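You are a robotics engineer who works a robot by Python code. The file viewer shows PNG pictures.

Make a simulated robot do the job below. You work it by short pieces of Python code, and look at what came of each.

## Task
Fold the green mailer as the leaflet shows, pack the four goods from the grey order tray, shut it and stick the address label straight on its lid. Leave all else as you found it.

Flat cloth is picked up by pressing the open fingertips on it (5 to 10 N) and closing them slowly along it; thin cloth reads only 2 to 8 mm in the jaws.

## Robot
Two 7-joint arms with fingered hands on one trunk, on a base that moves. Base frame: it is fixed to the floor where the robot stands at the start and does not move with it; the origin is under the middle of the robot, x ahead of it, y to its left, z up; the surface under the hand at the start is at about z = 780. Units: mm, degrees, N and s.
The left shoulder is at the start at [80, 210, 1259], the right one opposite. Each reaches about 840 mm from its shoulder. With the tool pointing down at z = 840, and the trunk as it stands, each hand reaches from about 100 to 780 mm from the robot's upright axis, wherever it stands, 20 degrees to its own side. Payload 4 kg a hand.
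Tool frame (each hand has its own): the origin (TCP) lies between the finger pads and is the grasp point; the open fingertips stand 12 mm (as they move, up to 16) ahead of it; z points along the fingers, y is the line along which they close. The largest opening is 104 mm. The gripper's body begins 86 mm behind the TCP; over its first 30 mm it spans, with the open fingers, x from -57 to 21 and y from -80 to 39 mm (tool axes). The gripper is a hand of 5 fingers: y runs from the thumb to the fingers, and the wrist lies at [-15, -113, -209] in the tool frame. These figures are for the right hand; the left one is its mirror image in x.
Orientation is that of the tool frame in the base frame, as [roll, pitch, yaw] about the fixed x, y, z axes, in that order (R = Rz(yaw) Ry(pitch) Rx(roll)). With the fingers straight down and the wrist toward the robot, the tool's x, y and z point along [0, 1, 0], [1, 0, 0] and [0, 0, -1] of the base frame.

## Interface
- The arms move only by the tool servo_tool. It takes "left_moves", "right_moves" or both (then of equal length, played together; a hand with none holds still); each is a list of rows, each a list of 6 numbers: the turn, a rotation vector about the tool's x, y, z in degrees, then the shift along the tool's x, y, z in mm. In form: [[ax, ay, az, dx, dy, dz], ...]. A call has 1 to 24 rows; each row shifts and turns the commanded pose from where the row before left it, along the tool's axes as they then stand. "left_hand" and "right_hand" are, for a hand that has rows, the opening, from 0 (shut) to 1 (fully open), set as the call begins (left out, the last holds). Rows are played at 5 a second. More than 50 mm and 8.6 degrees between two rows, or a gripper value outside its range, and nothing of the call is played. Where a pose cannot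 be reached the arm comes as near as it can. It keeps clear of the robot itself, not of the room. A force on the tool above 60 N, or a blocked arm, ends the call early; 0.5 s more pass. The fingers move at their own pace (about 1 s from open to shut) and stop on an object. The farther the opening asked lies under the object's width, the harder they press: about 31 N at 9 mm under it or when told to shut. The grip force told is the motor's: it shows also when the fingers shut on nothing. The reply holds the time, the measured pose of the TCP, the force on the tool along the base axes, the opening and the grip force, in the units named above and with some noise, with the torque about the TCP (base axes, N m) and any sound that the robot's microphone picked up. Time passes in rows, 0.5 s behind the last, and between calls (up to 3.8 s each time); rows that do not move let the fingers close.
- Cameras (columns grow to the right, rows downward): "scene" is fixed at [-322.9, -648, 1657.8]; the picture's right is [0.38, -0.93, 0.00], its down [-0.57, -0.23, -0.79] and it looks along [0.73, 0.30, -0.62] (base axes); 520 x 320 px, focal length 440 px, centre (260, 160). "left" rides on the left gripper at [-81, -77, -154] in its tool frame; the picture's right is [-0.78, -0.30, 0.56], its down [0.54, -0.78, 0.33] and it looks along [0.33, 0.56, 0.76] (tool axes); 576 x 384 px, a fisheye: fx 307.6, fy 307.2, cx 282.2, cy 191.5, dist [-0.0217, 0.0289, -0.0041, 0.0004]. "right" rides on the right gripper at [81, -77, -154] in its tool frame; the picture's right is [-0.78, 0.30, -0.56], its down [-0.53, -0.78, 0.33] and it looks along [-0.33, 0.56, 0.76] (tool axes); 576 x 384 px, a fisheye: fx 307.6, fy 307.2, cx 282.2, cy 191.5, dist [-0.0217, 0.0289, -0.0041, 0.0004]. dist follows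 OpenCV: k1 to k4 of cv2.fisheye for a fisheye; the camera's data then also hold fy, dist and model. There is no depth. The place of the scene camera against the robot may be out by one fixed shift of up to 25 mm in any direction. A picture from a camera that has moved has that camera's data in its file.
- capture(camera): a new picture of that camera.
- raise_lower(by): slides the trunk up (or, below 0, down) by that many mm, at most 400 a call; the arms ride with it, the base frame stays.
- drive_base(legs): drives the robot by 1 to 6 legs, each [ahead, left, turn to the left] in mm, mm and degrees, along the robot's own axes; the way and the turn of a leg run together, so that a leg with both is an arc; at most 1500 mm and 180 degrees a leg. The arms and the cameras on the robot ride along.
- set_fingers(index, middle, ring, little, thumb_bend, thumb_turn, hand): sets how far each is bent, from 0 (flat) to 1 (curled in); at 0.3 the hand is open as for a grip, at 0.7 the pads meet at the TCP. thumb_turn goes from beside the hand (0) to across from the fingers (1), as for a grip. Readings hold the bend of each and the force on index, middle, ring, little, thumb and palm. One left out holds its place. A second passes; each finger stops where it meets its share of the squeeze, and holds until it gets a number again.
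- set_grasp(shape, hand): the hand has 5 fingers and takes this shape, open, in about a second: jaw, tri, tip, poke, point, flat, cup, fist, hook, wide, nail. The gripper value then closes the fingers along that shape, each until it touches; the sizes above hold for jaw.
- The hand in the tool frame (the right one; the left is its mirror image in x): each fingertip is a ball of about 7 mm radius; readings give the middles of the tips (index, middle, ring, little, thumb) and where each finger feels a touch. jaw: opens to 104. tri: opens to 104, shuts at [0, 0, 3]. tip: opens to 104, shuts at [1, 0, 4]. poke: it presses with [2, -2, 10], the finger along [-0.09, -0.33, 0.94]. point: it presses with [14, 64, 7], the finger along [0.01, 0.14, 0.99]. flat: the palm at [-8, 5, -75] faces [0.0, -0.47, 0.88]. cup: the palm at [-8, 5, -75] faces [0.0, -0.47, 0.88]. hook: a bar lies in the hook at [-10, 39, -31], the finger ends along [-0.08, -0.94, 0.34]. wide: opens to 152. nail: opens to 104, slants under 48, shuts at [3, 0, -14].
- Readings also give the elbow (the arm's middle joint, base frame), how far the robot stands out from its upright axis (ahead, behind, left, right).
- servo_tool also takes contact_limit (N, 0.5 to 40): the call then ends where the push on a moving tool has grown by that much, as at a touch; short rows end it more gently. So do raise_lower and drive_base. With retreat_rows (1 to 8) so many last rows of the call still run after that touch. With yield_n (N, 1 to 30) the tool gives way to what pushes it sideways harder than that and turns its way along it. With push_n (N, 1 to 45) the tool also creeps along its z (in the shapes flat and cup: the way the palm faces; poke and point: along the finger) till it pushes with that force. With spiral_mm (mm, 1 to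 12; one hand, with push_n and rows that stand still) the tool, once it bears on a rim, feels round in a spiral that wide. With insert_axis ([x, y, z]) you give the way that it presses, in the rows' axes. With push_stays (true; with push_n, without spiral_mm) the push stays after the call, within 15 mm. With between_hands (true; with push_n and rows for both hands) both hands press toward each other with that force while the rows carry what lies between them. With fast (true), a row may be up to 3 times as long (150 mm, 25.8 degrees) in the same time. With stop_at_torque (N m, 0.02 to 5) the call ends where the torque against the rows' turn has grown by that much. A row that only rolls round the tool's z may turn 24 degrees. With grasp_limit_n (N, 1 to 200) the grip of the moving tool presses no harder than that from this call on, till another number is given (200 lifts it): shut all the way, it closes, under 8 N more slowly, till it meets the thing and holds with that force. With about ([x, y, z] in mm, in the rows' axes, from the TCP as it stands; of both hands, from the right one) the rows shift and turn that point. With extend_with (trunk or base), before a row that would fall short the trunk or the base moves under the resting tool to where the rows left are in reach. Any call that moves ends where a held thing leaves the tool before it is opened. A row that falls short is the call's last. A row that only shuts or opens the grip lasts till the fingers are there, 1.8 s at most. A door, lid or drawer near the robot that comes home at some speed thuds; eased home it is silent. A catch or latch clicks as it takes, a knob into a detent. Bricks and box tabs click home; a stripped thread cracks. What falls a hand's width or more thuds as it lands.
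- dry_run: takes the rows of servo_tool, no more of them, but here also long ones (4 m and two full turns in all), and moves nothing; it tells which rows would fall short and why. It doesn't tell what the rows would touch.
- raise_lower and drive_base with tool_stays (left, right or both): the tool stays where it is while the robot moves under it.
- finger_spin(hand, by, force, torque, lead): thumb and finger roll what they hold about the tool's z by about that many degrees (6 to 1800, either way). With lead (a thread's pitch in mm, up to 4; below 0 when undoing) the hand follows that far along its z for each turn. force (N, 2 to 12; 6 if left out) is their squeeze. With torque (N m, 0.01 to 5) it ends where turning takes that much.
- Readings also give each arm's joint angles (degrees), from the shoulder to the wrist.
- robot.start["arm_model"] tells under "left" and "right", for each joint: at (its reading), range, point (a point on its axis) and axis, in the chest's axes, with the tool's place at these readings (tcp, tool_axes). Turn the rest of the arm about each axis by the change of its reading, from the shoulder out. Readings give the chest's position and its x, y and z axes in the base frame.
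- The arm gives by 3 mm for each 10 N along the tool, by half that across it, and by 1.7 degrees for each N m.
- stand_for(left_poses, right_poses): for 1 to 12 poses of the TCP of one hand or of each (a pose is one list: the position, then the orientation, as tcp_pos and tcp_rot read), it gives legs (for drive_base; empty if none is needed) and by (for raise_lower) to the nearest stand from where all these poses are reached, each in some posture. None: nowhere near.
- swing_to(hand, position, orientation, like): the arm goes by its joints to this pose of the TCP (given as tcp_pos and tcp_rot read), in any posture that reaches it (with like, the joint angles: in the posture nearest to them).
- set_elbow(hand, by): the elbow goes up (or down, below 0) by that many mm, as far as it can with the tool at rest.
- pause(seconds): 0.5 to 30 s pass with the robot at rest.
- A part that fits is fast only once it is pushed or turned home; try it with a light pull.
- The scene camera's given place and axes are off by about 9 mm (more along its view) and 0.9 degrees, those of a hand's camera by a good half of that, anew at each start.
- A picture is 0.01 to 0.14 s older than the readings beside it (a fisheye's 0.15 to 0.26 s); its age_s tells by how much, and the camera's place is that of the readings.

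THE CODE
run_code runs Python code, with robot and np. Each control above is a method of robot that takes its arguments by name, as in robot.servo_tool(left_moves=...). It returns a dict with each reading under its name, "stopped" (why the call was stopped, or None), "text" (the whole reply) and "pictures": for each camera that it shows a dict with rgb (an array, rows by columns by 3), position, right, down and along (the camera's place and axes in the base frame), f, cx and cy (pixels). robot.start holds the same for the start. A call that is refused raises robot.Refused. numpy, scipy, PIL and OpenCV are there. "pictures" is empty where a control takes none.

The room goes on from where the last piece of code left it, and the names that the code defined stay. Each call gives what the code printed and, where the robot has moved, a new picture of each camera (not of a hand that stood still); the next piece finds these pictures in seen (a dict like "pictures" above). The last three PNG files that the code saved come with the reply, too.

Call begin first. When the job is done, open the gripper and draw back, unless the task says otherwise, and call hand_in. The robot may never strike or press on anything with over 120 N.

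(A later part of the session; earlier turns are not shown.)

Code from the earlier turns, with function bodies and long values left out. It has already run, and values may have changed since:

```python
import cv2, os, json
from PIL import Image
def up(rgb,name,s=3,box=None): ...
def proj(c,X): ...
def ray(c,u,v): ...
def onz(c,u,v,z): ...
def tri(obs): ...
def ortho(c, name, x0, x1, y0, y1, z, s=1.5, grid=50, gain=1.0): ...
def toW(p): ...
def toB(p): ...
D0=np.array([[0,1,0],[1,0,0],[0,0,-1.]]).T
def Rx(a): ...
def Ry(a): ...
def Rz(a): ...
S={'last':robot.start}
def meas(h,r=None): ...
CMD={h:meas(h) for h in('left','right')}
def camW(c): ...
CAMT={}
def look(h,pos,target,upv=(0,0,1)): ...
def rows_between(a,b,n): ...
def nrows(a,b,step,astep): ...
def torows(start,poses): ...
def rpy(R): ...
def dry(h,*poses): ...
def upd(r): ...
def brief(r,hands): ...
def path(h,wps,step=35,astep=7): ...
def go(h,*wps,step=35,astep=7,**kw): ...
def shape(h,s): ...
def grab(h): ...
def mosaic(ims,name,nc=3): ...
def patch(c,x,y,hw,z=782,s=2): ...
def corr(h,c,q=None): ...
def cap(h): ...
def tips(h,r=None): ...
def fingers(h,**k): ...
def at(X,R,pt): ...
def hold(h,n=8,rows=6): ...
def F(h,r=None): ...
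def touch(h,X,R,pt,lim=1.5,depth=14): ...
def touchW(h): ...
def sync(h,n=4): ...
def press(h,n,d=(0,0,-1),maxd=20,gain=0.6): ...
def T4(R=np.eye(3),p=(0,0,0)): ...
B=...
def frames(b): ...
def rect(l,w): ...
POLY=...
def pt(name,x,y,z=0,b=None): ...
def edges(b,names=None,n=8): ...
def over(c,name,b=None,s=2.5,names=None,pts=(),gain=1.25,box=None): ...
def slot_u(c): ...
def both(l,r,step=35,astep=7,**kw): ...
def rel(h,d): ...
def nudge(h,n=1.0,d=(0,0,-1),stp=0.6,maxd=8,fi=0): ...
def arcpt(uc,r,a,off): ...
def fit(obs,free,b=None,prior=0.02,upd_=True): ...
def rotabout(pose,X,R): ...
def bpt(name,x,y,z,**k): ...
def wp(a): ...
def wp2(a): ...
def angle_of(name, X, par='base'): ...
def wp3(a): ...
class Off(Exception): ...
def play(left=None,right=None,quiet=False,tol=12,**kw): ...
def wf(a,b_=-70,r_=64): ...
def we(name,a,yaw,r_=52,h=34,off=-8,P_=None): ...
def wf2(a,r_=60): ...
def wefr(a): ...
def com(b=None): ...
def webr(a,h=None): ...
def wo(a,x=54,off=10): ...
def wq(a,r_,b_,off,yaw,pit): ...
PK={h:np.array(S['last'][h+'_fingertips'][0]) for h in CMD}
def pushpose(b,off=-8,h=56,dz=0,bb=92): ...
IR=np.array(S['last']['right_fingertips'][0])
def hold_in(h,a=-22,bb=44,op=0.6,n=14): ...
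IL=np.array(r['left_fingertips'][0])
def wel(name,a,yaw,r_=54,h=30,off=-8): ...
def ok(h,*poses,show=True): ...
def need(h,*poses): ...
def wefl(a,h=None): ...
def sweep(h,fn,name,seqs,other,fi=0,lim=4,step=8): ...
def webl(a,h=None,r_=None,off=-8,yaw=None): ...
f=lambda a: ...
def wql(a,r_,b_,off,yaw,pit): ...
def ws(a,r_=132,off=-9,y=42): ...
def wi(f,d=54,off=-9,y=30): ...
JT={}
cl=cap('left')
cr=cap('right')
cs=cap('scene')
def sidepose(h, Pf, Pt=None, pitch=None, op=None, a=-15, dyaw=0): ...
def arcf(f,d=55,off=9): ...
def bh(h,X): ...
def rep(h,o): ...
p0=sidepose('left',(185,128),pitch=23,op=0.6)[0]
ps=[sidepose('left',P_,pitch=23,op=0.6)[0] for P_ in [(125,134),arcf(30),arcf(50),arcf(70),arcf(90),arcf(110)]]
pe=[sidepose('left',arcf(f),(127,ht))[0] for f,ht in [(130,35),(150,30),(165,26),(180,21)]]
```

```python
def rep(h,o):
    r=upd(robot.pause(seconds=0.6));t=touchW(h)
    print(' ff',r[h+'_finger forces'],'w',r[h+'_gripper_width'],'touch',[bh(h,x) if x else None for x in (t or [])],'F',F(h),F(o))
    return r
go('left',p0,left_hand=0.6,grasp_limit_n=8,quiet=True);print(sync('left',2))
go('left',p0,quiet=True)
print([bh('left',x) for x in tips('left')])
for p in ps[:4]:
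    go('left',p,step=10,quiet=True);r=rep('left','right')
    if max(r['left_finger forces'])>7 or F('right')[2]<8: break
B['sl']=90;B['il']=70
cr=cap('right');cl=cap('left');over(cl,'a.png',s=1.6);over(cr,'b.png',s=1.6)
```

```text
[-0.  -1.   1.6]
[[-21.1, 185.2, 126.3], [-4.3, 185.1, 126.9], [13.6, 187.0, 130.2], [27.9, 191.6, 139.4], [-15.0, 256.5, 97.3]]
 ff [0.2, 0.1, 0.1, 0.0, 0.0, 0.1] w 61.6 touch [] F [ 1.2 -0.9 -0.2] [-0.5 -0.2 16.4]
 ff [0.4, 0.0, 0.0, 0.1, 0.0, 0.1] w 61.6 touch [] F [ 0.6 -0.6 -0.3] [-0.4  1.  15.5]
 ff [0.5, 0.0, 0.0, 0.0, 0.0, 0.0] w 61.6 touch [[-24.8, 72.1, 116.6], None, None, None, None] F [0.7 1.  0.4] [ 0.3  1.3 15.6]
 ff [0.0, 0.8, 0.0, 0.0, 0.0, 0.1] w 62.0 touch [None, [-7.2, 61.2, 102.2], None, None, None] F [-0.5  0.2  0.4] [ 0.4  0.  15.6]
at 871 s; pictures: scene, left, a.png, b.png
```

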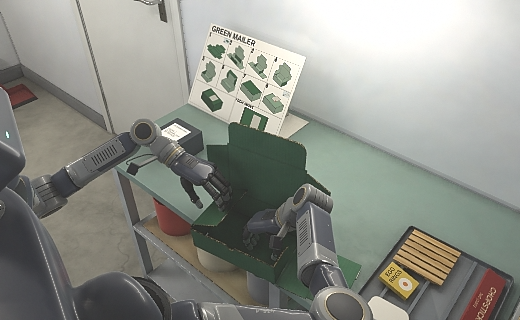

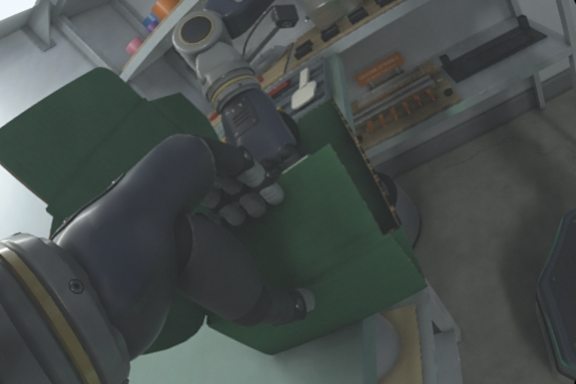

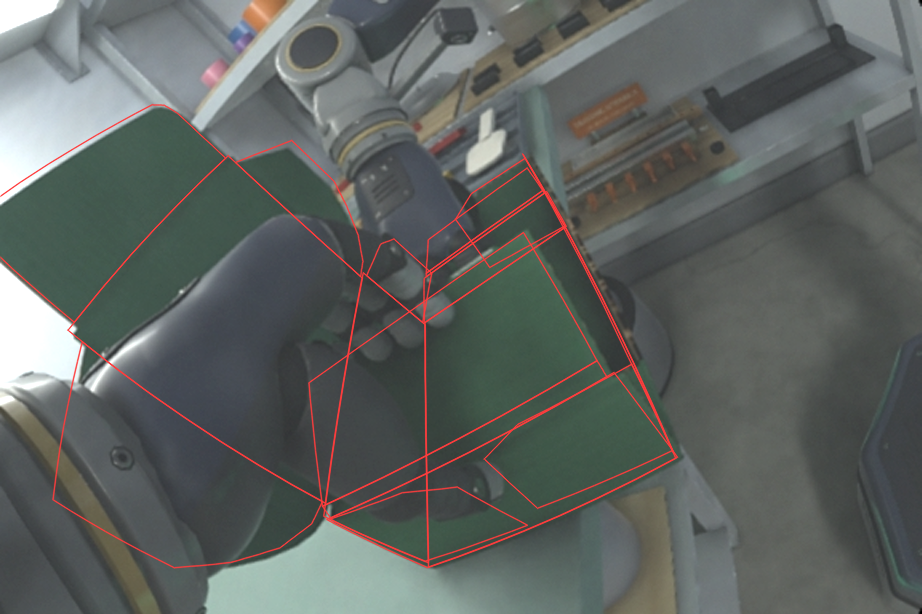

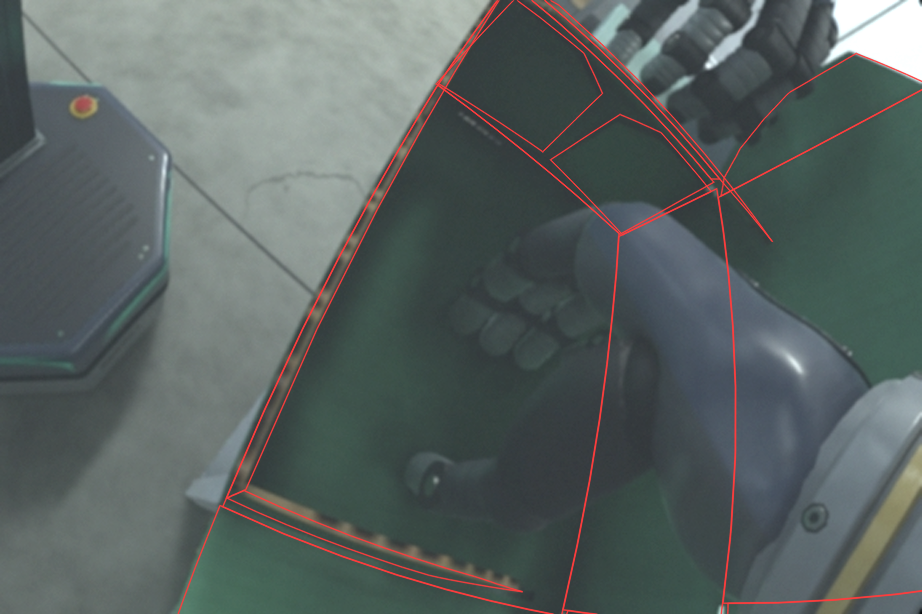

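```python
for f in [80,90,100,110]:
    p=sidepose('left',arcf(f),pitch=23,op=0.6)[0]
    go('left',p,step=6,quiet=True);r=rep('left','right')
    if max(r['left_finger forces'])>7 or F('right')[2]<8: break
B['il']=f
print([bh('left',x) for x in tips('left')])
cr=cap('right');cl=cap('left');over(cl,'a.png',s=1.6);over(cr,'b.png',s=1.6)
```

```text
ff [0.0, 1.0, 0.0, 0.1, 0.0, 0.0] w 62.1 touch [None, [-5.9, 56.6, 91.4], None, None, None] F [-0.3  0.5  1.3] [ 0.7  0.1 16.4]
 ff [0.0, 1.3, 0.1, 0.0, 0.1, 0.0] w 62.2 touch [None, [-4.6, 53.6, 82.5], None, None, None] F [-0.3  0.6  2. ] [-1.2 -0.1 15.6]
 ff [0.0, 1.2, 0.1, 0.0, 0.3, 0.1] w 62.2 touch [None, [-3.3, 54.2, 72.1], None, None, None] F [-0.1  0.3  1.2] [-0.1 -0.3 16.1]
 ff [0.2, 1.2, 0.0, 0.1, 0.1, 0.0] w 62.3 touch [None, [-1.6, 55.8, 61.1], None, None, None] F [-1.6  0.1  1.1] [ 0. -1. 16.]
[[-20.8, 57.8, 69.1], [-2.5, 58.4, 70.0], [13.9, 59.5, 73.0], [28.2, 64.2, 82.1], [-14.7, 129.0, 39.9]]
at 877 s; pictures: scene, left, a.png, b.png
```

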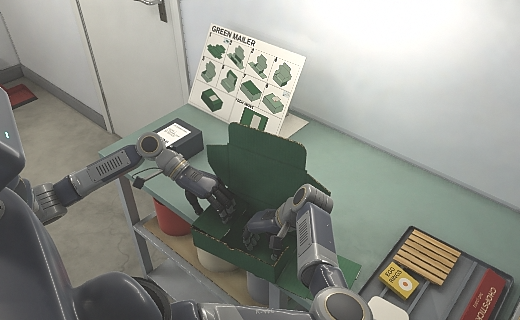

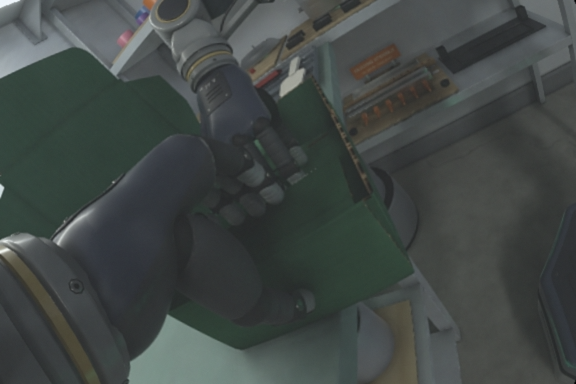

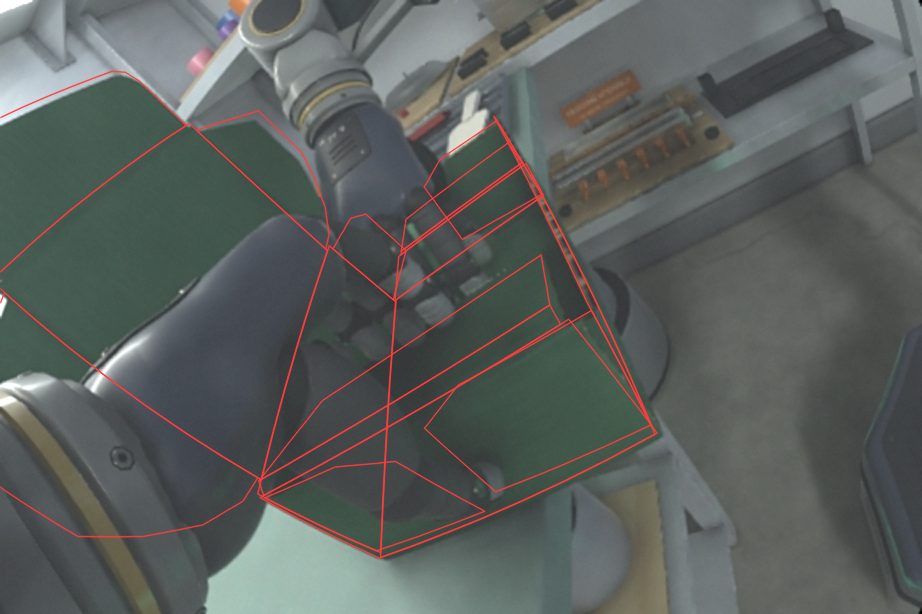

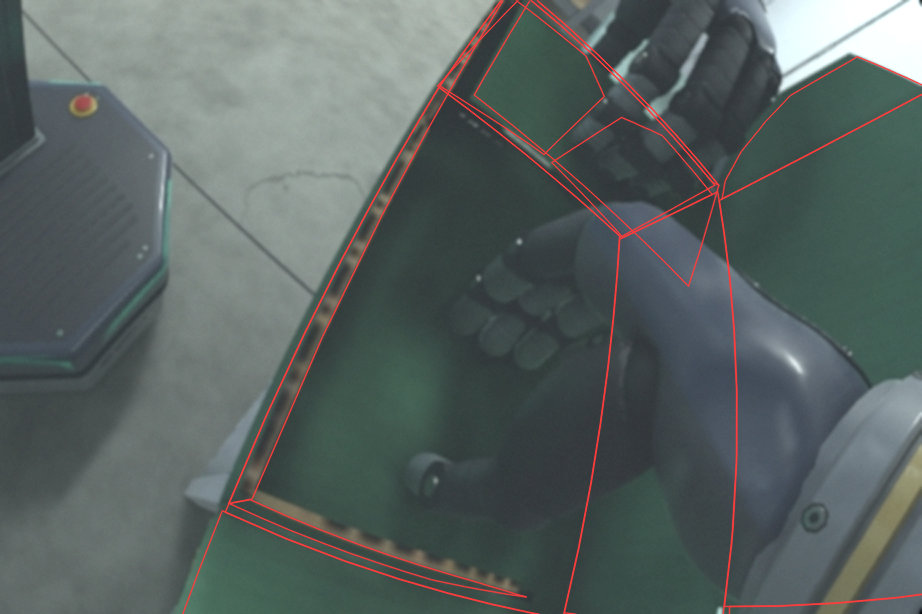

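```python
def rollstep(h,o,f,ht,bt=127,d=55,a=-15):
    p,op,pi=sidepose(h,arcf(f,d),(bt,ht),a=a)
    go(h,p,step=6,astep=4,quiet=True)
    play(**{h:[CMD[h]]*2,h+'_hand':float(np.clip(op,0,1))},quiet=True)
    print(f,round(op,2),round(pi,1),end='');r=rep(h,o)
    for l in r['text'].split('\n'):
        if 'sound' in l or 'heard' in l: print(l)
    return r
for f,ht in [(120,37),(130,35),(140,32),(150,29),(158,27)]:
    r=rollstep('left','right',f,ht)
    if max(r['left_finger forces'])>7 or F('right')[2]<8: break
B['il']=f
print([bh('left',x) for x in tips('left')])
cr=cap('right');cl=cap('left');over(cl,'a.png',s=1.6);over(cr,'b.png',s=3,b=False,box=(220,0,520,220),gain=1.8)
```

```text
120 0.55 18.6 ff [0.3, 0.9, 0.0, 0.0, 0.5, 0.1] w 57.5 touch [None, [-1.7, 59.6, 50.6], None, None, [-14.2, 121.6, 35.4]] F [ 0.7 -0.3 -0.3] [-0.  -1.7 16.6]
130 0.5 13.7 ff [0.3, 0.8, 0.5, 0.0, 1.3, 0.1] w 48.8 touch [None, [-1.6, 67.1, 43.7], [14.9, 72.4, 48.3], None, [-13.5, 121.1, 34.2]] F [-1.1  0.   2.1] [-0.2 -0.5 15.6]
t=884 stop=stopped in row 2 (left hand): the held thing left the tool; the commanded pose is now the measured one
  left: p=[ 393.7 -114.1  823.1] err=[ 1.3 -0.3  0.6] F=[-0.6  0.8  1.5] w=52.8 ff=[0.7, 0.8, 0.0, 0.1, 0.1, 0.0]
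  > left joints allow a turn about the tool's z of: [140.0, -120.0]
  > stopped in row 2 (left hand): the held thing left the tool; the commanded pose is now the measured one
140 0.43 9.8 ff [1.0, 0.3, 0.1, 0.0, 1.3, 0.0] w 45.0 touch [[-19.5, 71.1, 37.8], [-1.8, 72.2, 38.7], None, None, [-13.9, 120.0, 33.0]] F [-1.1  1.5  1.4] [-0.1  0.1 15.5]
t=888 stop=stopped in row 2 (left hand): the held thing left the tool; the commanded pose is now the measured one
  left: p=[ 392.4 -111.6  815.6] err=[ 0.7 -0.9 -1.7] F=[ 0.2 -1.2  0.1] w=45.5 ff=[0.8, 0.8, 0.1, 0.0, 0.1, 0.0]
  > left joints allow a turn about the tool's z of: [140.0, -120.0]
  > stopped in row 2 (left hand): the held thing left the tool; the commanded pose is now the measured one
150 0.36 6.3 ff [0.6, 0.7, 0.0, 0.1, 1.2, 0.0] w 37.5 touch [[-19.7, 80.7, 31.4], [-2.4, 80.8, 30.8], None, None, [-13.1, 121.5, 29.5]] F [-0.   0.9  1.3] [-0.2  0.2 15.3]
t=890 stop=stopped in row 1 (left hand): the held thing left the tool; the commanded pose is now the measured one
  left: p=[ 391.5 -108.6  817.6] err=[ 0.3 -0.8  3.8] F=[ 0.7 -0.8  1.3] w=36.7 ff=[1.2, 0.7, 0.1, 0.0, 0.0, 0.0]
  > left joints allow a turn about the tool's z of: [140.0, -120.0]
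  > stopped in row 1 (left hand): the held thing left the tool; the commanded pose is now the measured one
158 0.3 3.4 ff [1.3, 0.0, 0.1, 0.0, 1.5, 0.1] w 29.9 touch [[-20.9, 88.3, 30.9], None, None, None, [-13.9, 121.3, 31.8]] F [-0.   0.3  0.5] [-0.4  0.6 14.6]
[[-20.1, 83.3, 33.3], [-2.6, 80.4, 33.0], [13.6, 84.1, 36.0], [28.9, 85.6, 49.4], [-15.0, 127.7, 30.6]]
at 892 s; pictures: scene, left, a.png, b.png
```

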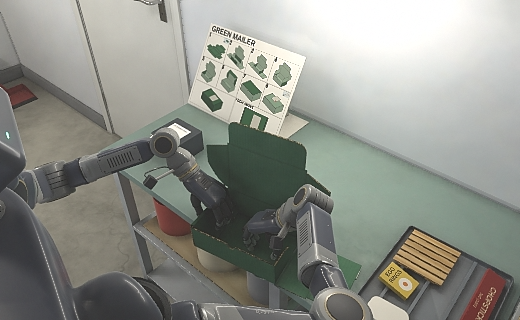

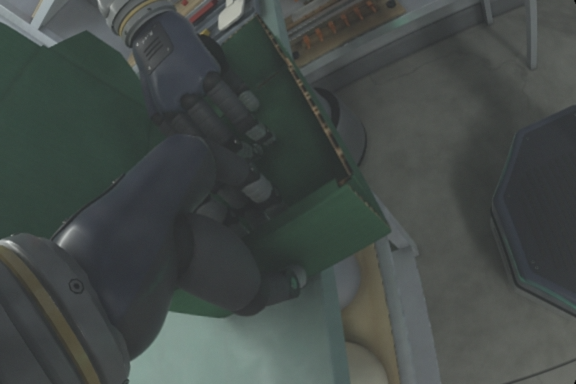

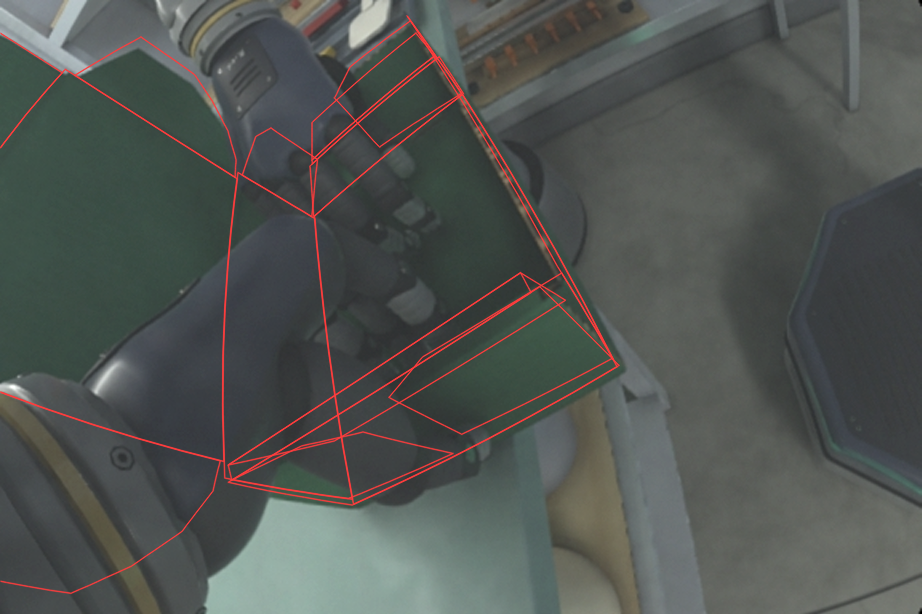

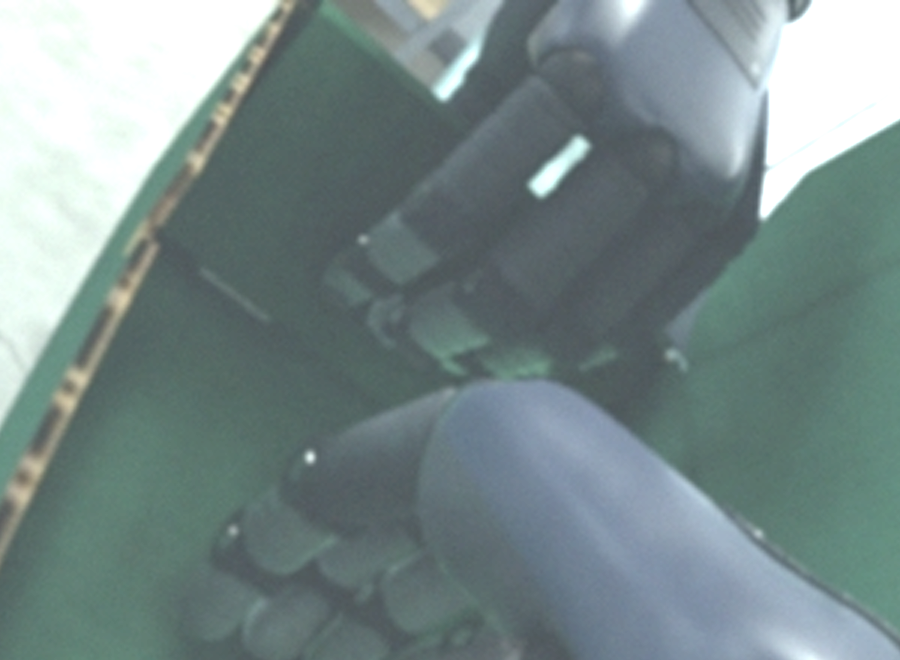

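```python
def rollstep2(h,o,f,ht,bt=126,d=54,a=-15,op_=None,**kw):
    p,op,pi=sidepose(h,arcf(f,d),(bt,ht),a=a)
    if op_ is not None: op=op_
    rows=path(h,[p],8,4)
    r=play(**{h:rows+[p]*2,h+'_hand':float(np.clip(op,0,1))},quiet=True,**kw)
    for l in r['text'].split('\n'):
        if 'sound' in l or 'heard' in l or 'click' in l: print('  SOUND',l)
    print(f,round(op,2),round(pi,1),end='');r=rep(h,o)
    for l in r['text'].split('\n'):
        if 'sound' in l or 'heard' in l or 'click' in l: print('  SOUND',l)
    return r
for f,ht in [(165,25),(172,23),(180,22)]:
    r=rollstep2('left','right',f,ht)
    if max(r['left_finger forces'])>9 or F('right')[2]<8: break
B['il']=f
print([bh('left',x) for x in tips('left')])
cr=cap('right');cl=cap('left');over(cl,'a.png',s=1.6);over(cr,'b.png',s=3,b=False,box=(220,0,520,220),gain=1.8)
```

```text
165 0.23 3.1 ff [2.8, 0.3, 0.0, 0.1, 4.1, 0.1] w 24.6 touch [[-20.1, 96.0, 27.3], None, None, None, [-14.7, 121.5, 27.7]] F [0.8 1.7 4. ] [-0.4 -0.9 15.9]
172 0.17 2.3 ff [6.4, 2.1, 0.0, 0.2, 5.7, 0.0] w 23.1 touch [[-19.8, 95.2, 24.8], [-3.9, 95.9, 25.5], None, None, [-15.5, 121.0, 25.4]] F [ 1.3 -0.9  5.4] [ 0.1  0.6 15.7]
180 0.1 -0.0 ff [9.2, 3.2, 0.1, 0.4, 4.5, 0.0] w 23.0 touch [[-20.2, 96.2, 25.7], [-3.3, 96.0, 24.3], None, [28.5, 100.1, 40.0], [-14.6, 120.4, 27.1]] F [ 1.1 -6.3  8.4] [ 0.4  0.4 14.3]
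[[-19.5, 90.1, 26.2], [-3.4, 90.3, 26.9], [13.4, 89.9, 29.1], [27.7, 94.6, 41.9], [-14.4, 126.3, 27.2]]
at 897 s; pictures: scene, left, a.png, b.png
```

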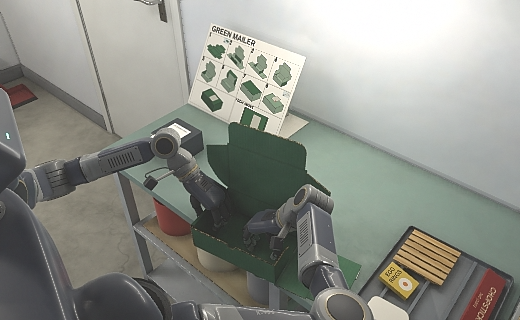

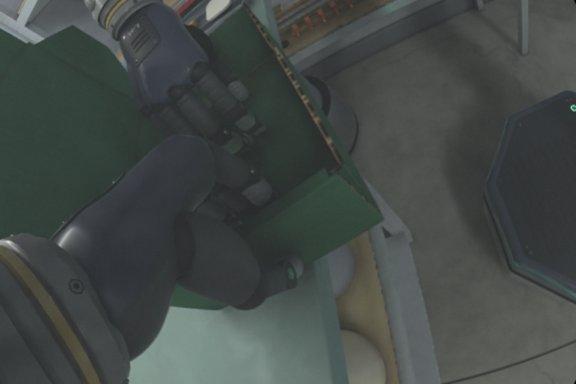

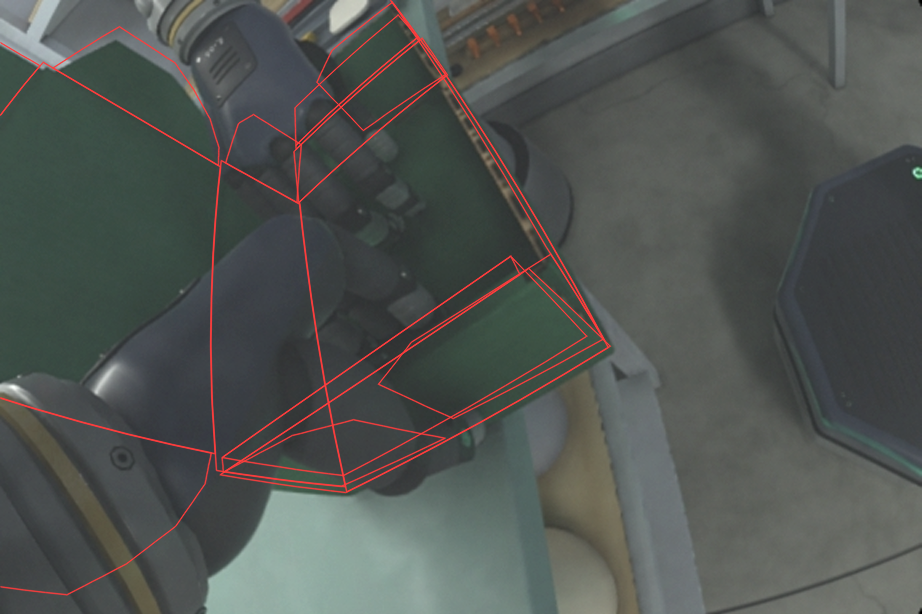

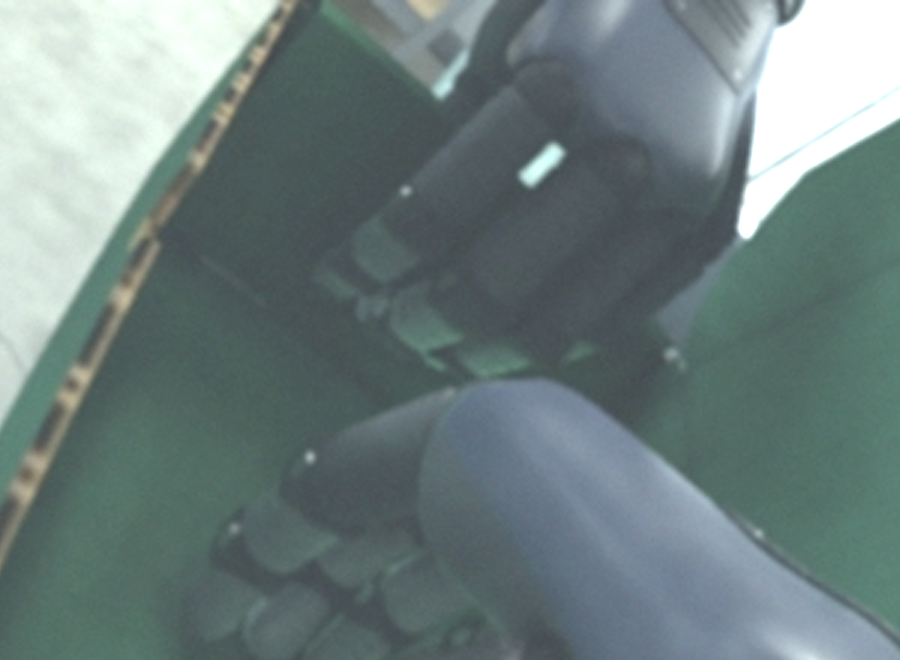

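```python
def snd(r):
    for l in r['text'].split('\n'):
        if 'sound' in l or 'heard' in l or 'click' in l or 'thud' in l: print('  SOUND',l)
bdir=lambda h:(Rz(B['yaw'])@np.array([0,1.,0]))*(1 if h=='left' else -1)
r=go('left',rel('left',np.array([0,0,2.5])-1.5*bdir('left')),quiet=True);snd(r);rep('left','right')
for n in [12,16,20]:
    r=play(left=[CMD['left']]*4,left_hand=0.05,grasp_limit_n=n,quiet=True);snd(r);print(n,end='');r=rep('left','right');snd(r)
    if r['left_gripper_width']<15: break
cr=cap('right');cl=cap('left');over(cl,'a.png',s=1.6);over(cr,'b.png',s=3,b=False,box=(220,0,520,220),gain=1.8)
```

```text
ff [7.7, 2.6, 0.0, 0.3, 4.3, 0.1] w 23.0 touch [[-20.9, 95.8, 24.6], [-4.3, 96.0, 24.4], None, None, [-14.8, 120.5, 27.8]] F [ 1.9 -5.9  5.2] [-0.6  0.4 15. ]
12 ff [9.3, 3.8, 0.4, 0.2, 7.5, 0.1] w 22.7 touch [[-19.9, 95.5, 24.9], [-3.8, 95.1, 25.3], [12.9, 96.5, 28.1], None, [-14.5, 120.3, 27.9]] F [ 1.8 -5.1  3.2] [ 0.6  0.5 14.3]
16 ff [11.7, 5.0, 1.5, 0.1, 11.8, 0.0] w 22.1 touch [[-20.4, 95.2, 24.7], [-4.3, 95.5, 24.6], [12.8, 96.9, 29.2], None, [-14.4, 120.3, 27.4]] F [ 0.6 -4.8  5.1] [-0.4  0.1 15.1]
20 ff [13.0, 5.1, 1.9, 0.0, 13.7, 0.0] w 21.3 touch [[-19.9, 95.7, 24.9], [-3.3, 96.5, 26.4], [12.8, 97.6, 28.8], None, [-13.5, 120.4, 27.8]] F [ 0.9 -5.1  4.6] [ 0.8  0.3 15. ]
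at 902 s; pictures: scene, a.png, b.png
```

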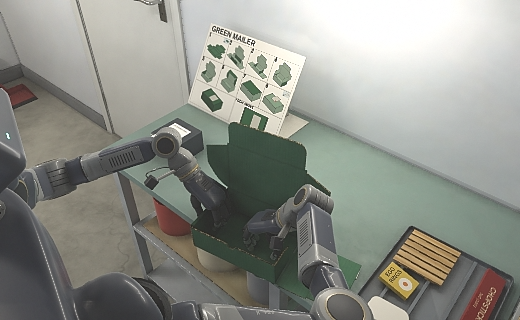

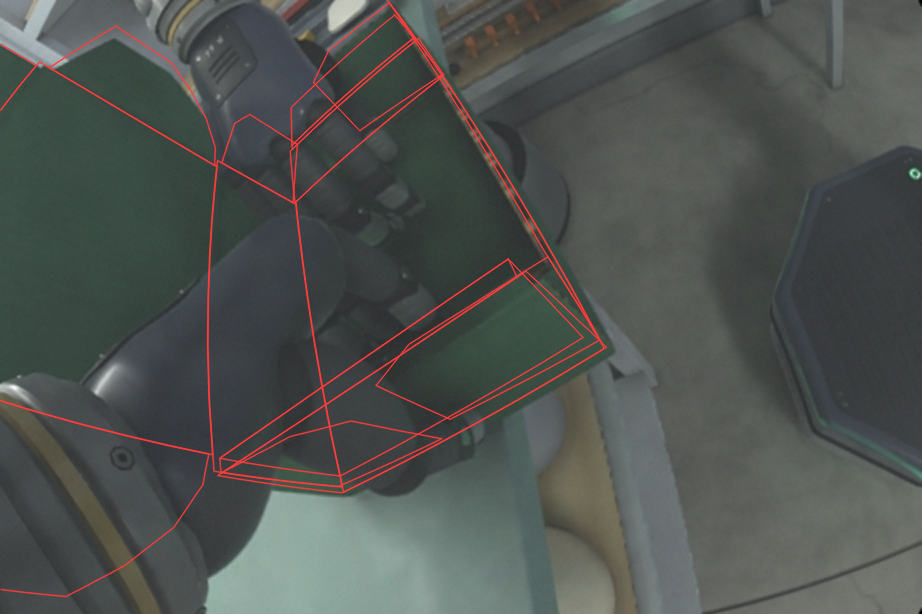

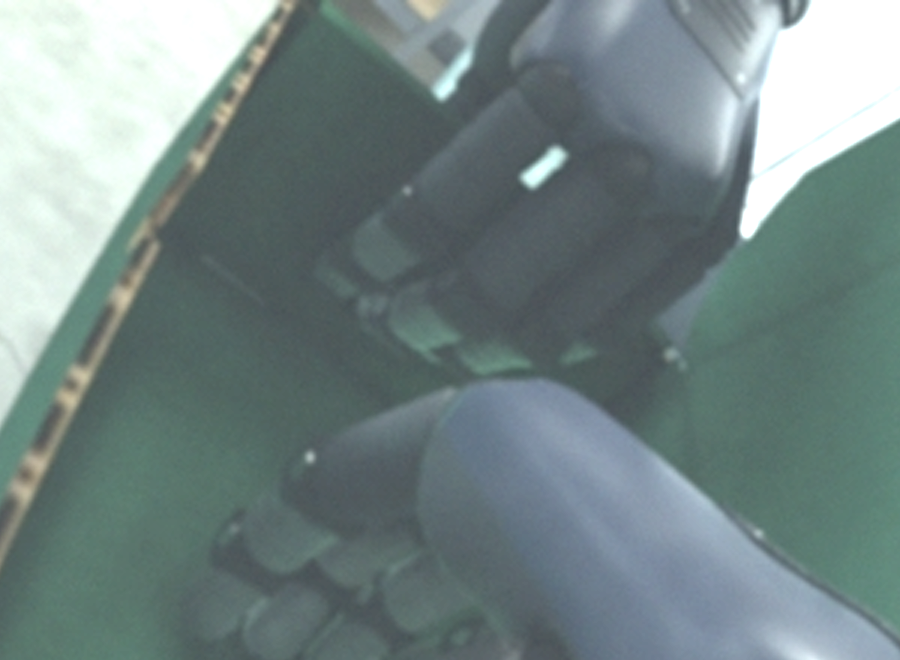

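```python
def enh(c,name,box,s=5,lo=None,hi=None):
    im=c['rgb'][box[1]:box[3],box[0]:box[2]].astype(float)
    lo=np.percentile(im,1) if lo is None else lo;hi=np.percentile(im,97) if hi is None else hi
    im=np.clip((im-lo)/(hi-lo),0,1)**0.8*255
    Image.fromarray(cv2.resize(im.astype(np.uint8),None,fx=s,fy=s,interpolation=cv2.INTER_CUBIC)).save(name)
def capn(h,n=4):
    cs_=[cap(h) for i in range(n)];c=cs_[-1];c['rgb']=np.mean([x['rgb'] for x in cs_],0).astype(np.uint8);return c
cl=capn('left');cr=capn('right');cs=capn('scene')
enh(cl,'a.png',(220,110,410,300),5);enh(cr,'b.png',(240,0,480,170),4,hi=110);enh(cs,'c.png',(170,160,270,270),8,hi=160)
```

```text
at 902 s; pictures: a.png, b.png, c.png
```

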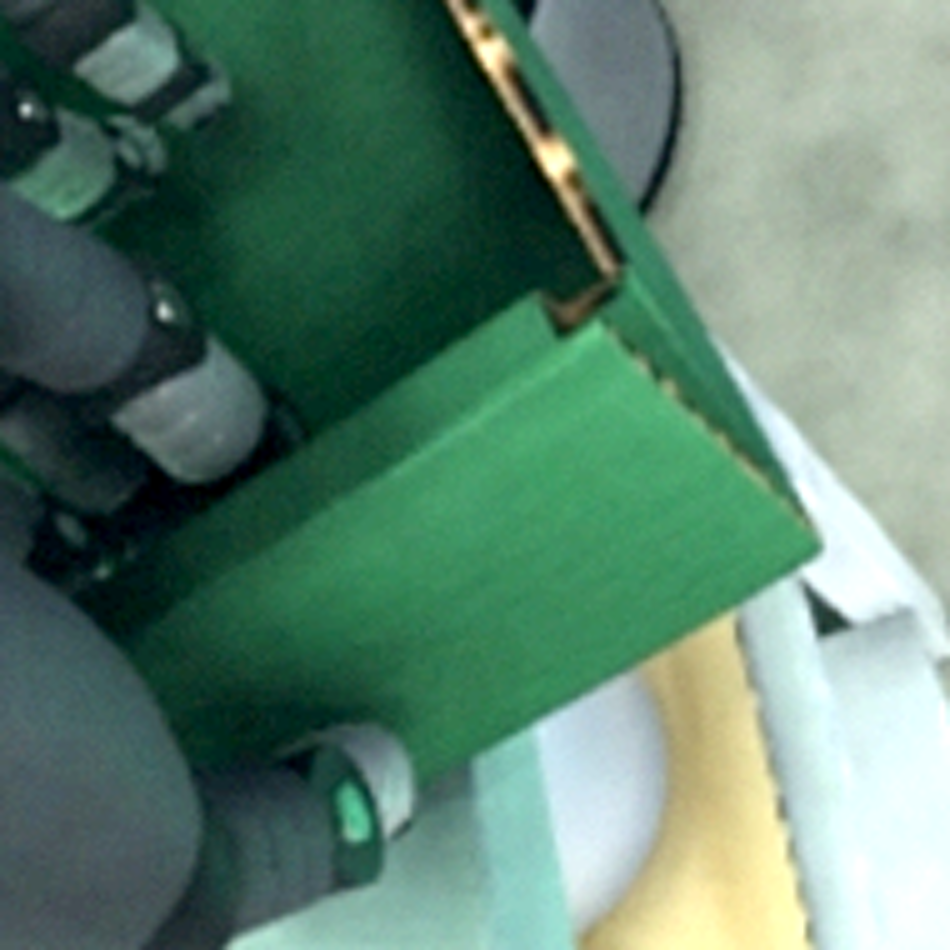

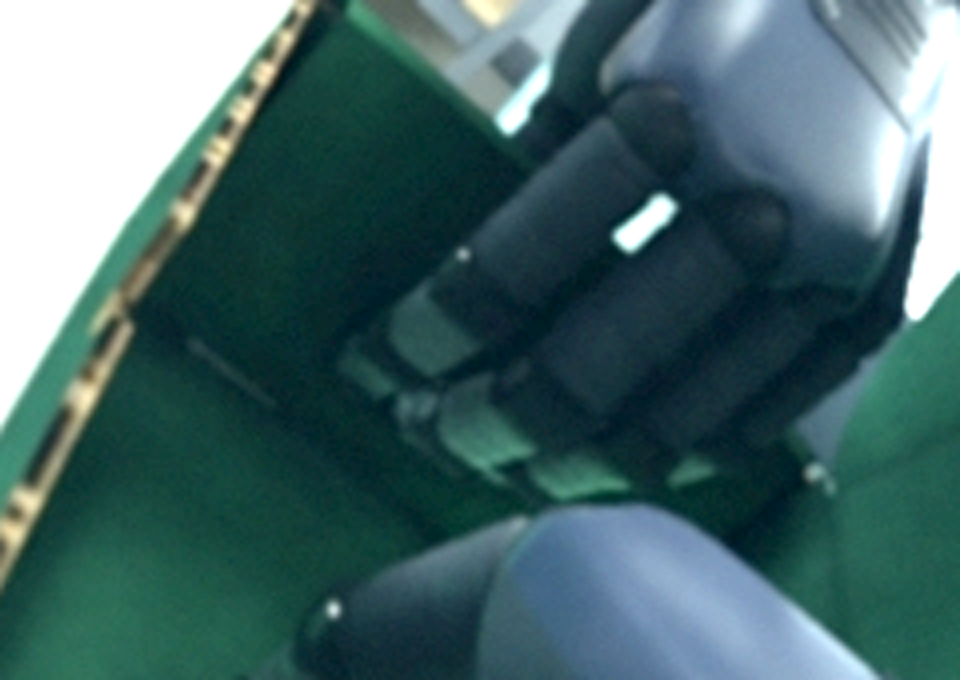

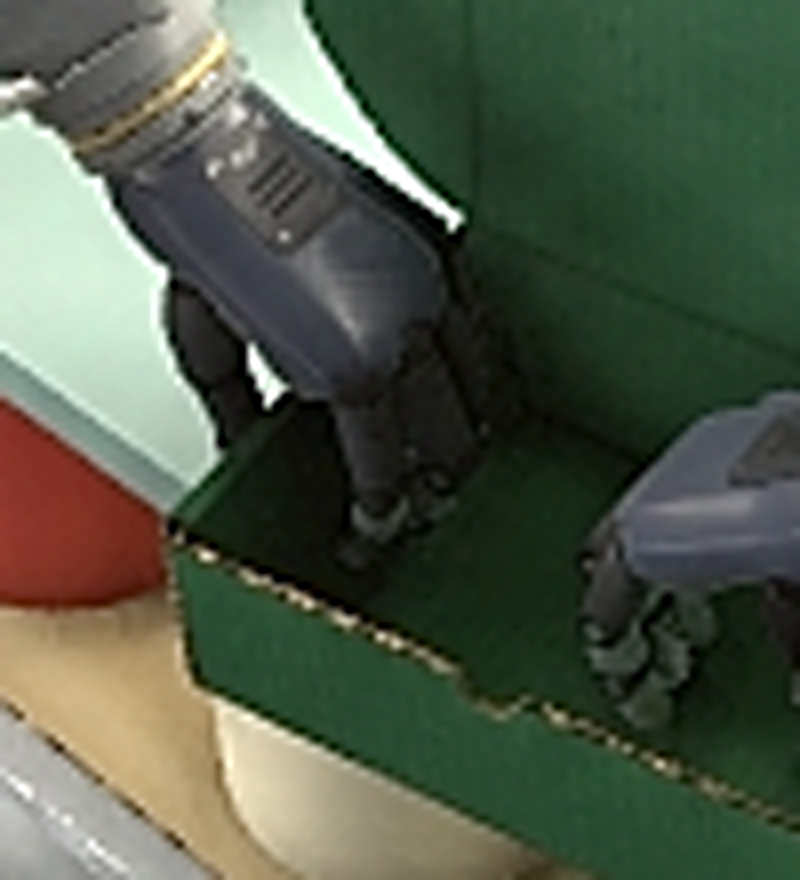

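```python
def onplane(c,px,py,axis,val,b=None):
    Ti=np.linalg.inv(frames(b or B)['base']);o=(Ti@np.r_[c['position'],1])[:3];d=Ti[:3,:3]@ray(c,px,py)
    t=(val-o[axis])/d[axis];return np.round(o+t*d,1)
f5=lambda x,y,o=(220,110),s=5:((x+.5)/s-.5+o[0],(y+.5)/s-.5+o[1])
print('cam',bh('left',cl['position']))
for nm,xy in [('bot',(820,545)),('top',(598,322)),('notch',(557,338)),('spine',(540,292)),('front top',(618,275)),('spine mid',(200,500)),('top mid',(200,590)),('bot mid',(450,770))]:
    print(nm,[onplane(cl,*f5(*xy),2,z) for z in ((0,-2) if 'bot' in nm else (74,77,80))])
f4=lambda x,y:f5(x,y,(240,0),4)
print('cam',bh('left',cr['position']))
for nm,xy in [('tab a',(190,345)),('tab b',(272,402)),('corner',(140,315))]:
    print(nm,[onplane(cr,*f4(*xy),2,z) for z in (0,2,5)])
for nm,xy in [('top',(350,15)),('top2',(500,140))]:
    print(nm,[onplane(cr,*f4(*xy),2,z) for z in (74,77,80)])
print(S['last']['text'])
```

```text
cam [-99.8, 194.5, 185.3]
bot [array([-79.3, 120.5,   0. ]), array([-79.1, 119.7,  -2. ])]
top [array([-79.9, 121.5,  74. ]), array([-80.5, 123.5,  77. ]), array([-81. , 125.4,  80. ])]
notch [array([-76. , 120.5,  74. ]), array([-76.6, 122.5,  77. ]), array([-77.3, 124.5,  80. ])]
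spine [array([-76.5, 115.4,  74. ]), array([-77.1, 117.5,  77. ]), array([-77.8, 119.7,  80. ])]
front top [array([-83.5, 118.6,  74. ]), array([-83.9, 120.6,  77. ]), array([-84.4, 122.7,  80. ])]
spine mid [array([-37. , 113.4,  74. ]), array([-38.7, 115.6,  77. ]), array([-40.4, 117.8,  80. ])]
top mid [array([-34. , 122.3,  74. ]), array([-35.8, 124.2,  77. ]), array([-37.5, 126.1,  80. ])]
bot mid [array([-19.9, 121.7,   0. ]), array([-19.1, 120.9,  -2. ])]
cam [-99.1, -121.4, 158.9]
tab a [array([-51.8,  89.6,   0. ]), array([-52.4,  87. ,   2. ]), array([-53.3,  83. ,   5. ])]
tab b [array([-29.3,  91.2,   0. ]), array([-30.2,  88.5,   2. ]), array([-31.5,  84.5,   5. ])]
corner [array([-64.7,  87.6,   0. ]), array([-65.1,  85. ,   2. ]), array([-65.7,  81.1,   5. ])]
top [array([-73.4, 109.8,  74. ]), array([-74.3, 101.6,  77. ]), array([-75.2,  93.4,  80. ])]
top2 [array([-34.3, 112.1,  74. ]), array([-36.6, 103.9,  77. ]), array([-38.9,  95.6,  80. ])]
t: 902.4
left_tcp_pos: [335.0, -225.5, 811.6]
left_tcp_rot: [179.5, 0.0, -8.2]
left_wrist_force: [-0.8, -5.1, 4.6]
left_mean force: [-0.6, -5.0, 5.56]
left_torque: [-0.19, 0.06, -0.04]
left_gripper_width: 21.3
left_finger_force: 19.4
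left_shape: jaw
left_bend: [0.61, 0.62, 0.62, 0.65, 0.63, 1.0]
left_finger forces: [13.0, 5.1, 1.9, 0.0, 13.7, 0.0]
left_fingertips: [[-6.3, 18.6, 3.3], [11.0, 18.7, 3.5], [26.6, 17.9, -0.4], [42.4, 16.1, -12.1], [-0.1, -14.6, 1.8]]
left_touch: [[-5.5, 14.5, 4.8], [11.1, 13.7, 3.3], [27.2, 12.6, 0.9], -, [0.9, -10.1, 1.7]]
left_joint angles: [43.6, 55.9, -73.8, 90.2, 79.4, -74.8, -41.6]
left_elbow: [223.7, 137.4, 938.2]
right_tcp_pos: [311.7, -381.1, 794.7]
right_tcp_rot: [179.6, 0.2, 170.2]
right_wrist_force: [0.9, 0.0, 15.0]
right_mean force: [-0.44, 0.17, 15.18]
right_still pressing with: 16
right_torque: [0.0, 0.04, 0.0]
right_gripper_width: 50.2
right_finger_force: 0.4
right_shape: jaw
right_bend: [0.52, 0.49, 0.5, 0.5, 0.5, 1.0]
right_finger forces: [3.6, 3.8, 0.1, 0.1, 7.7, 0.1]
right_fingertips: [[6.4, 30.3, 3.6], [-11.1, 33.6, 4.2], [-26.9, 33.9, 0.3], [-42.1, 35.8, -11.9], [0.0, -30.7, 2.2]]
right_touch: [[10.0, 32.6, 11.9], [-8.5, 34.0, 11.6], -, -, [4.0, -34.7, 11.2]]
right_joint angles: [31.2, 76.0, -93.3, 68.9, 113.4, -66.1, -71.1]
right_elbow: [30.2, -611.4, 1038.4]
trunk travel left (down, up): [-487.0, 353.0]
robot x, y, heading: [-143.4, -152.3, -19.7]
stands out: [590.0, 270.0, 470.0, 446.0]
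chest position: [-140.4, -150.1, 1111.9]
chest axes: [[0.942, -0.3357, -0.0011], [0.3357, 0.942, 0.0005], [0.0009, -0.0008, 1.0]]
at 902 s; pictures: none, as the robot has not moved
```

```python
def sp(h,b_,h_,pitch=0,a=-15):
    sg=1 if h=='left' else -1
    return at(pt('base',a,sg*b_,h_),Rz(B['yaw']-sg*90)@Ry(-pitch)@D0,[0,0,3.5])
r=play(left=[CMD['left']]*3,left_hand=0.36,quiet=True);rep('left','right')
print(sync('left',2), bh('left',CMD['left'][0]))
go('left',sp('left',108,19,-7,a=-10),step=4,astep=3,quiet=True,contact_limit=6);rep('left','right')
print([bh('left',x) for x in tips('left')])
cr=capn('right',2);cl=capn('left',2);enh(cl,'a.png',(200,90,430,320),4);enh(cr,'b.png',(240,0,480,170),4,hi=110)
```

```text
ff [0.6, 0.4, 0.0, 0.0, 0.0, 0.0] w 38.9 touch [[-20.0, 89.7, 24.2], [-2.7, 90.0, 23.2], None, None, None] F [ 1.6 -1.2  0.2] [-0.7  0.1 15.1]
[ 1.3 -1.7  2. ] [-14.0, 110.3, 30.0]
 ff [0.4, 0.4, 0.0, 0.0, 0.1, 0.0] w 39.2 touch [[-16.6, 89.8, 10.5], [0.4, 90.1, 10.9], None, None, None] F [ 0.1 -0.5  0.8] [-0.7  0.6 15.8]
[[-16.9, 83.9, 12.8], [-0.3, 83.9, 13.8], [15.9, 82.0, 15.9], [31.6, 80.2, 28.5], [-10.2, 135.3, 20.5]]
at 908 s; pictures: scene, left, a.png, b.png
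```

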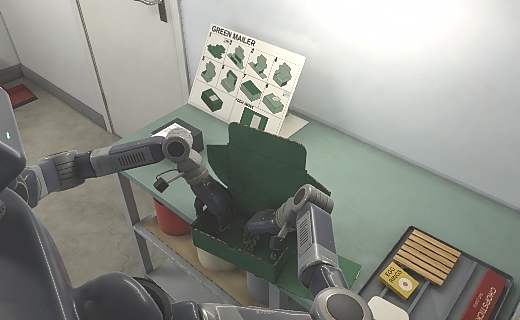

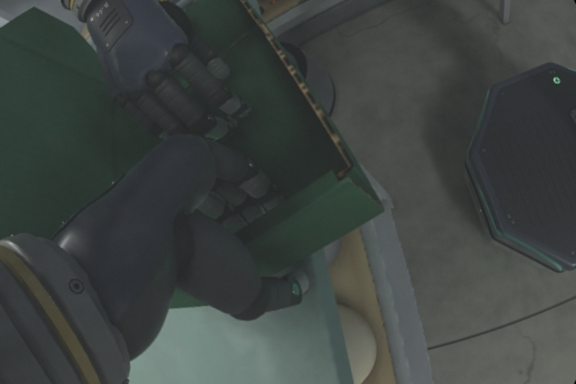

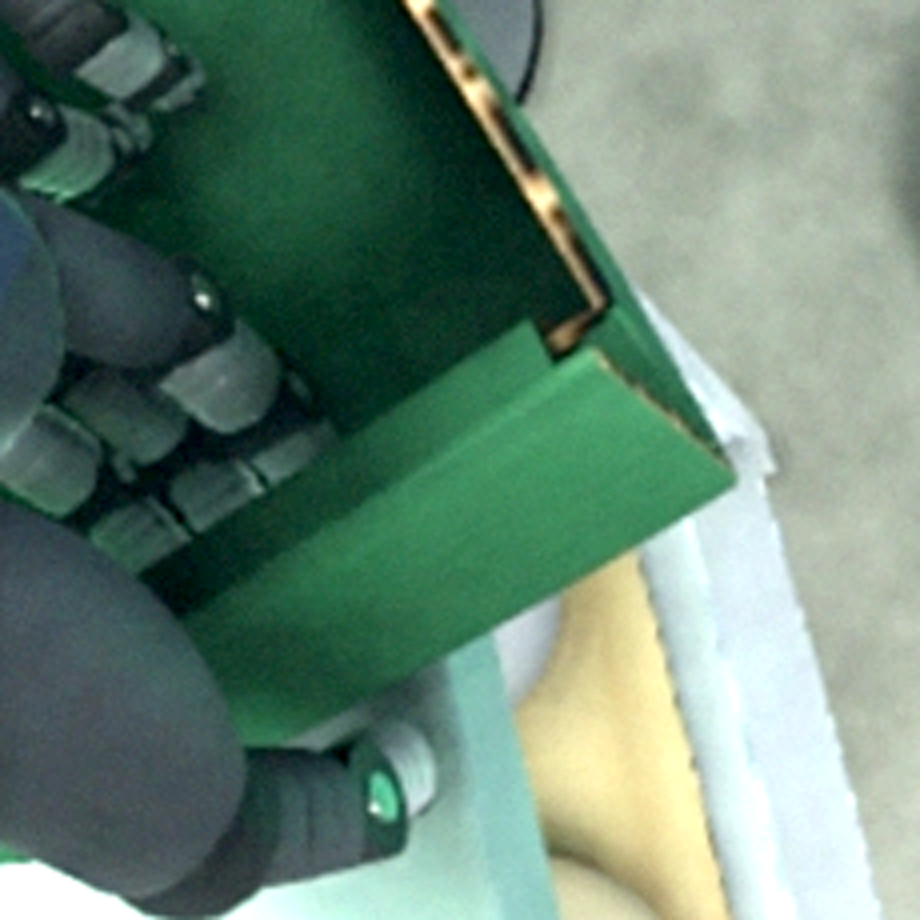

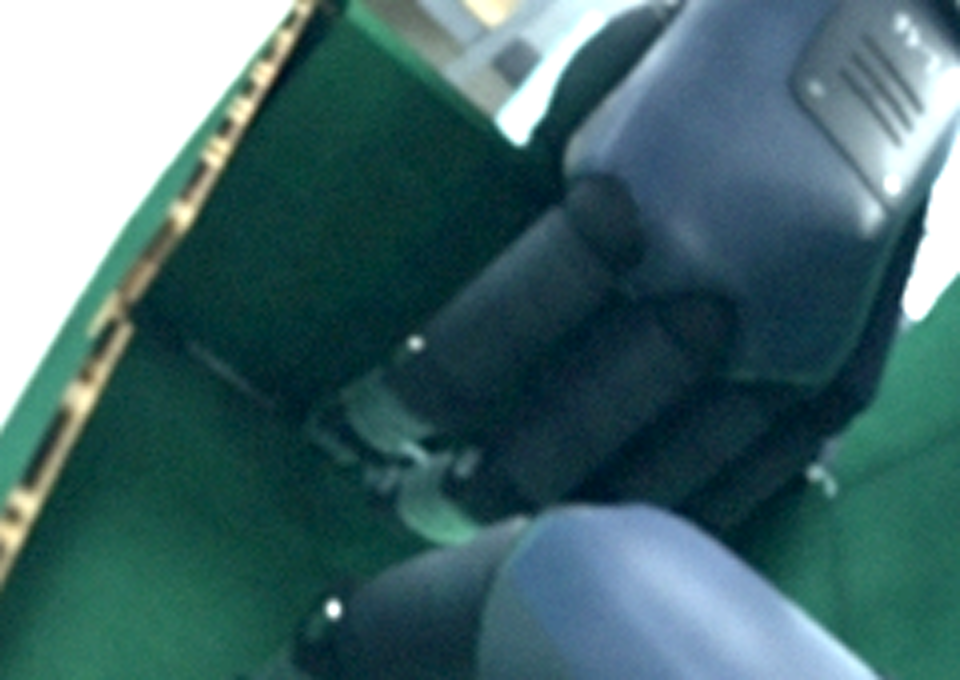

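```python
go('left',sp('left',107,20.5,-7,a=-10),quiet=True)
for n in [20,31]:
    r=play(left=[CMD['left']]*6,left_hand=0.0,grasp_limit_n=n,quiet=True);snd(r);print(n,end='');r=rep('left','right');snd(r)
    if r['left_gripper_width']<18: break
print([bh('left',x) for x in tips('left')])
cr=capn('right',2);cl=capn('left',2);enh(cl,'a.png',(200,90,430,320),4);enh(cr,'b.png',(240,0,480,170),4,hi=110)
```

```text
20 ff [6.3, 2.7, 1.7, 0.0, 16.8, 0.0] w 22.6 touch [[-17.2, 97.6, 11.4], [0.2, 98.3, 12.1], [16.8, 99.0, 15.7], None, [-12.1, 120.4, 18.5]] F [-1.3  5.4  0. ] [-0.4  0.3 14.5]
  SOUND heard: click, click
31 ff [9.5, 3.5, 2.7, 0.0, 22.8, 0.0] w 15.5 touch [[-15.5, 105.2, 14.2], [-0.7, 104.2, 14.3], [16.3, 104.9, 16.8], None, [-11.1, 114.9, 18.1]] F [-1.6  6.7 -0.4] [ 0.9 -4.  16.6]
[[-15.9, 100.9, 14.8], [-0.8, 99.3, 14.9], [16.3, 100.9, 17.8], [32.0, 96.4, 28.3], [-11.1, 118.6, 18.8]]
at 914 s; pictures: scene, left, a.png, b.png
```

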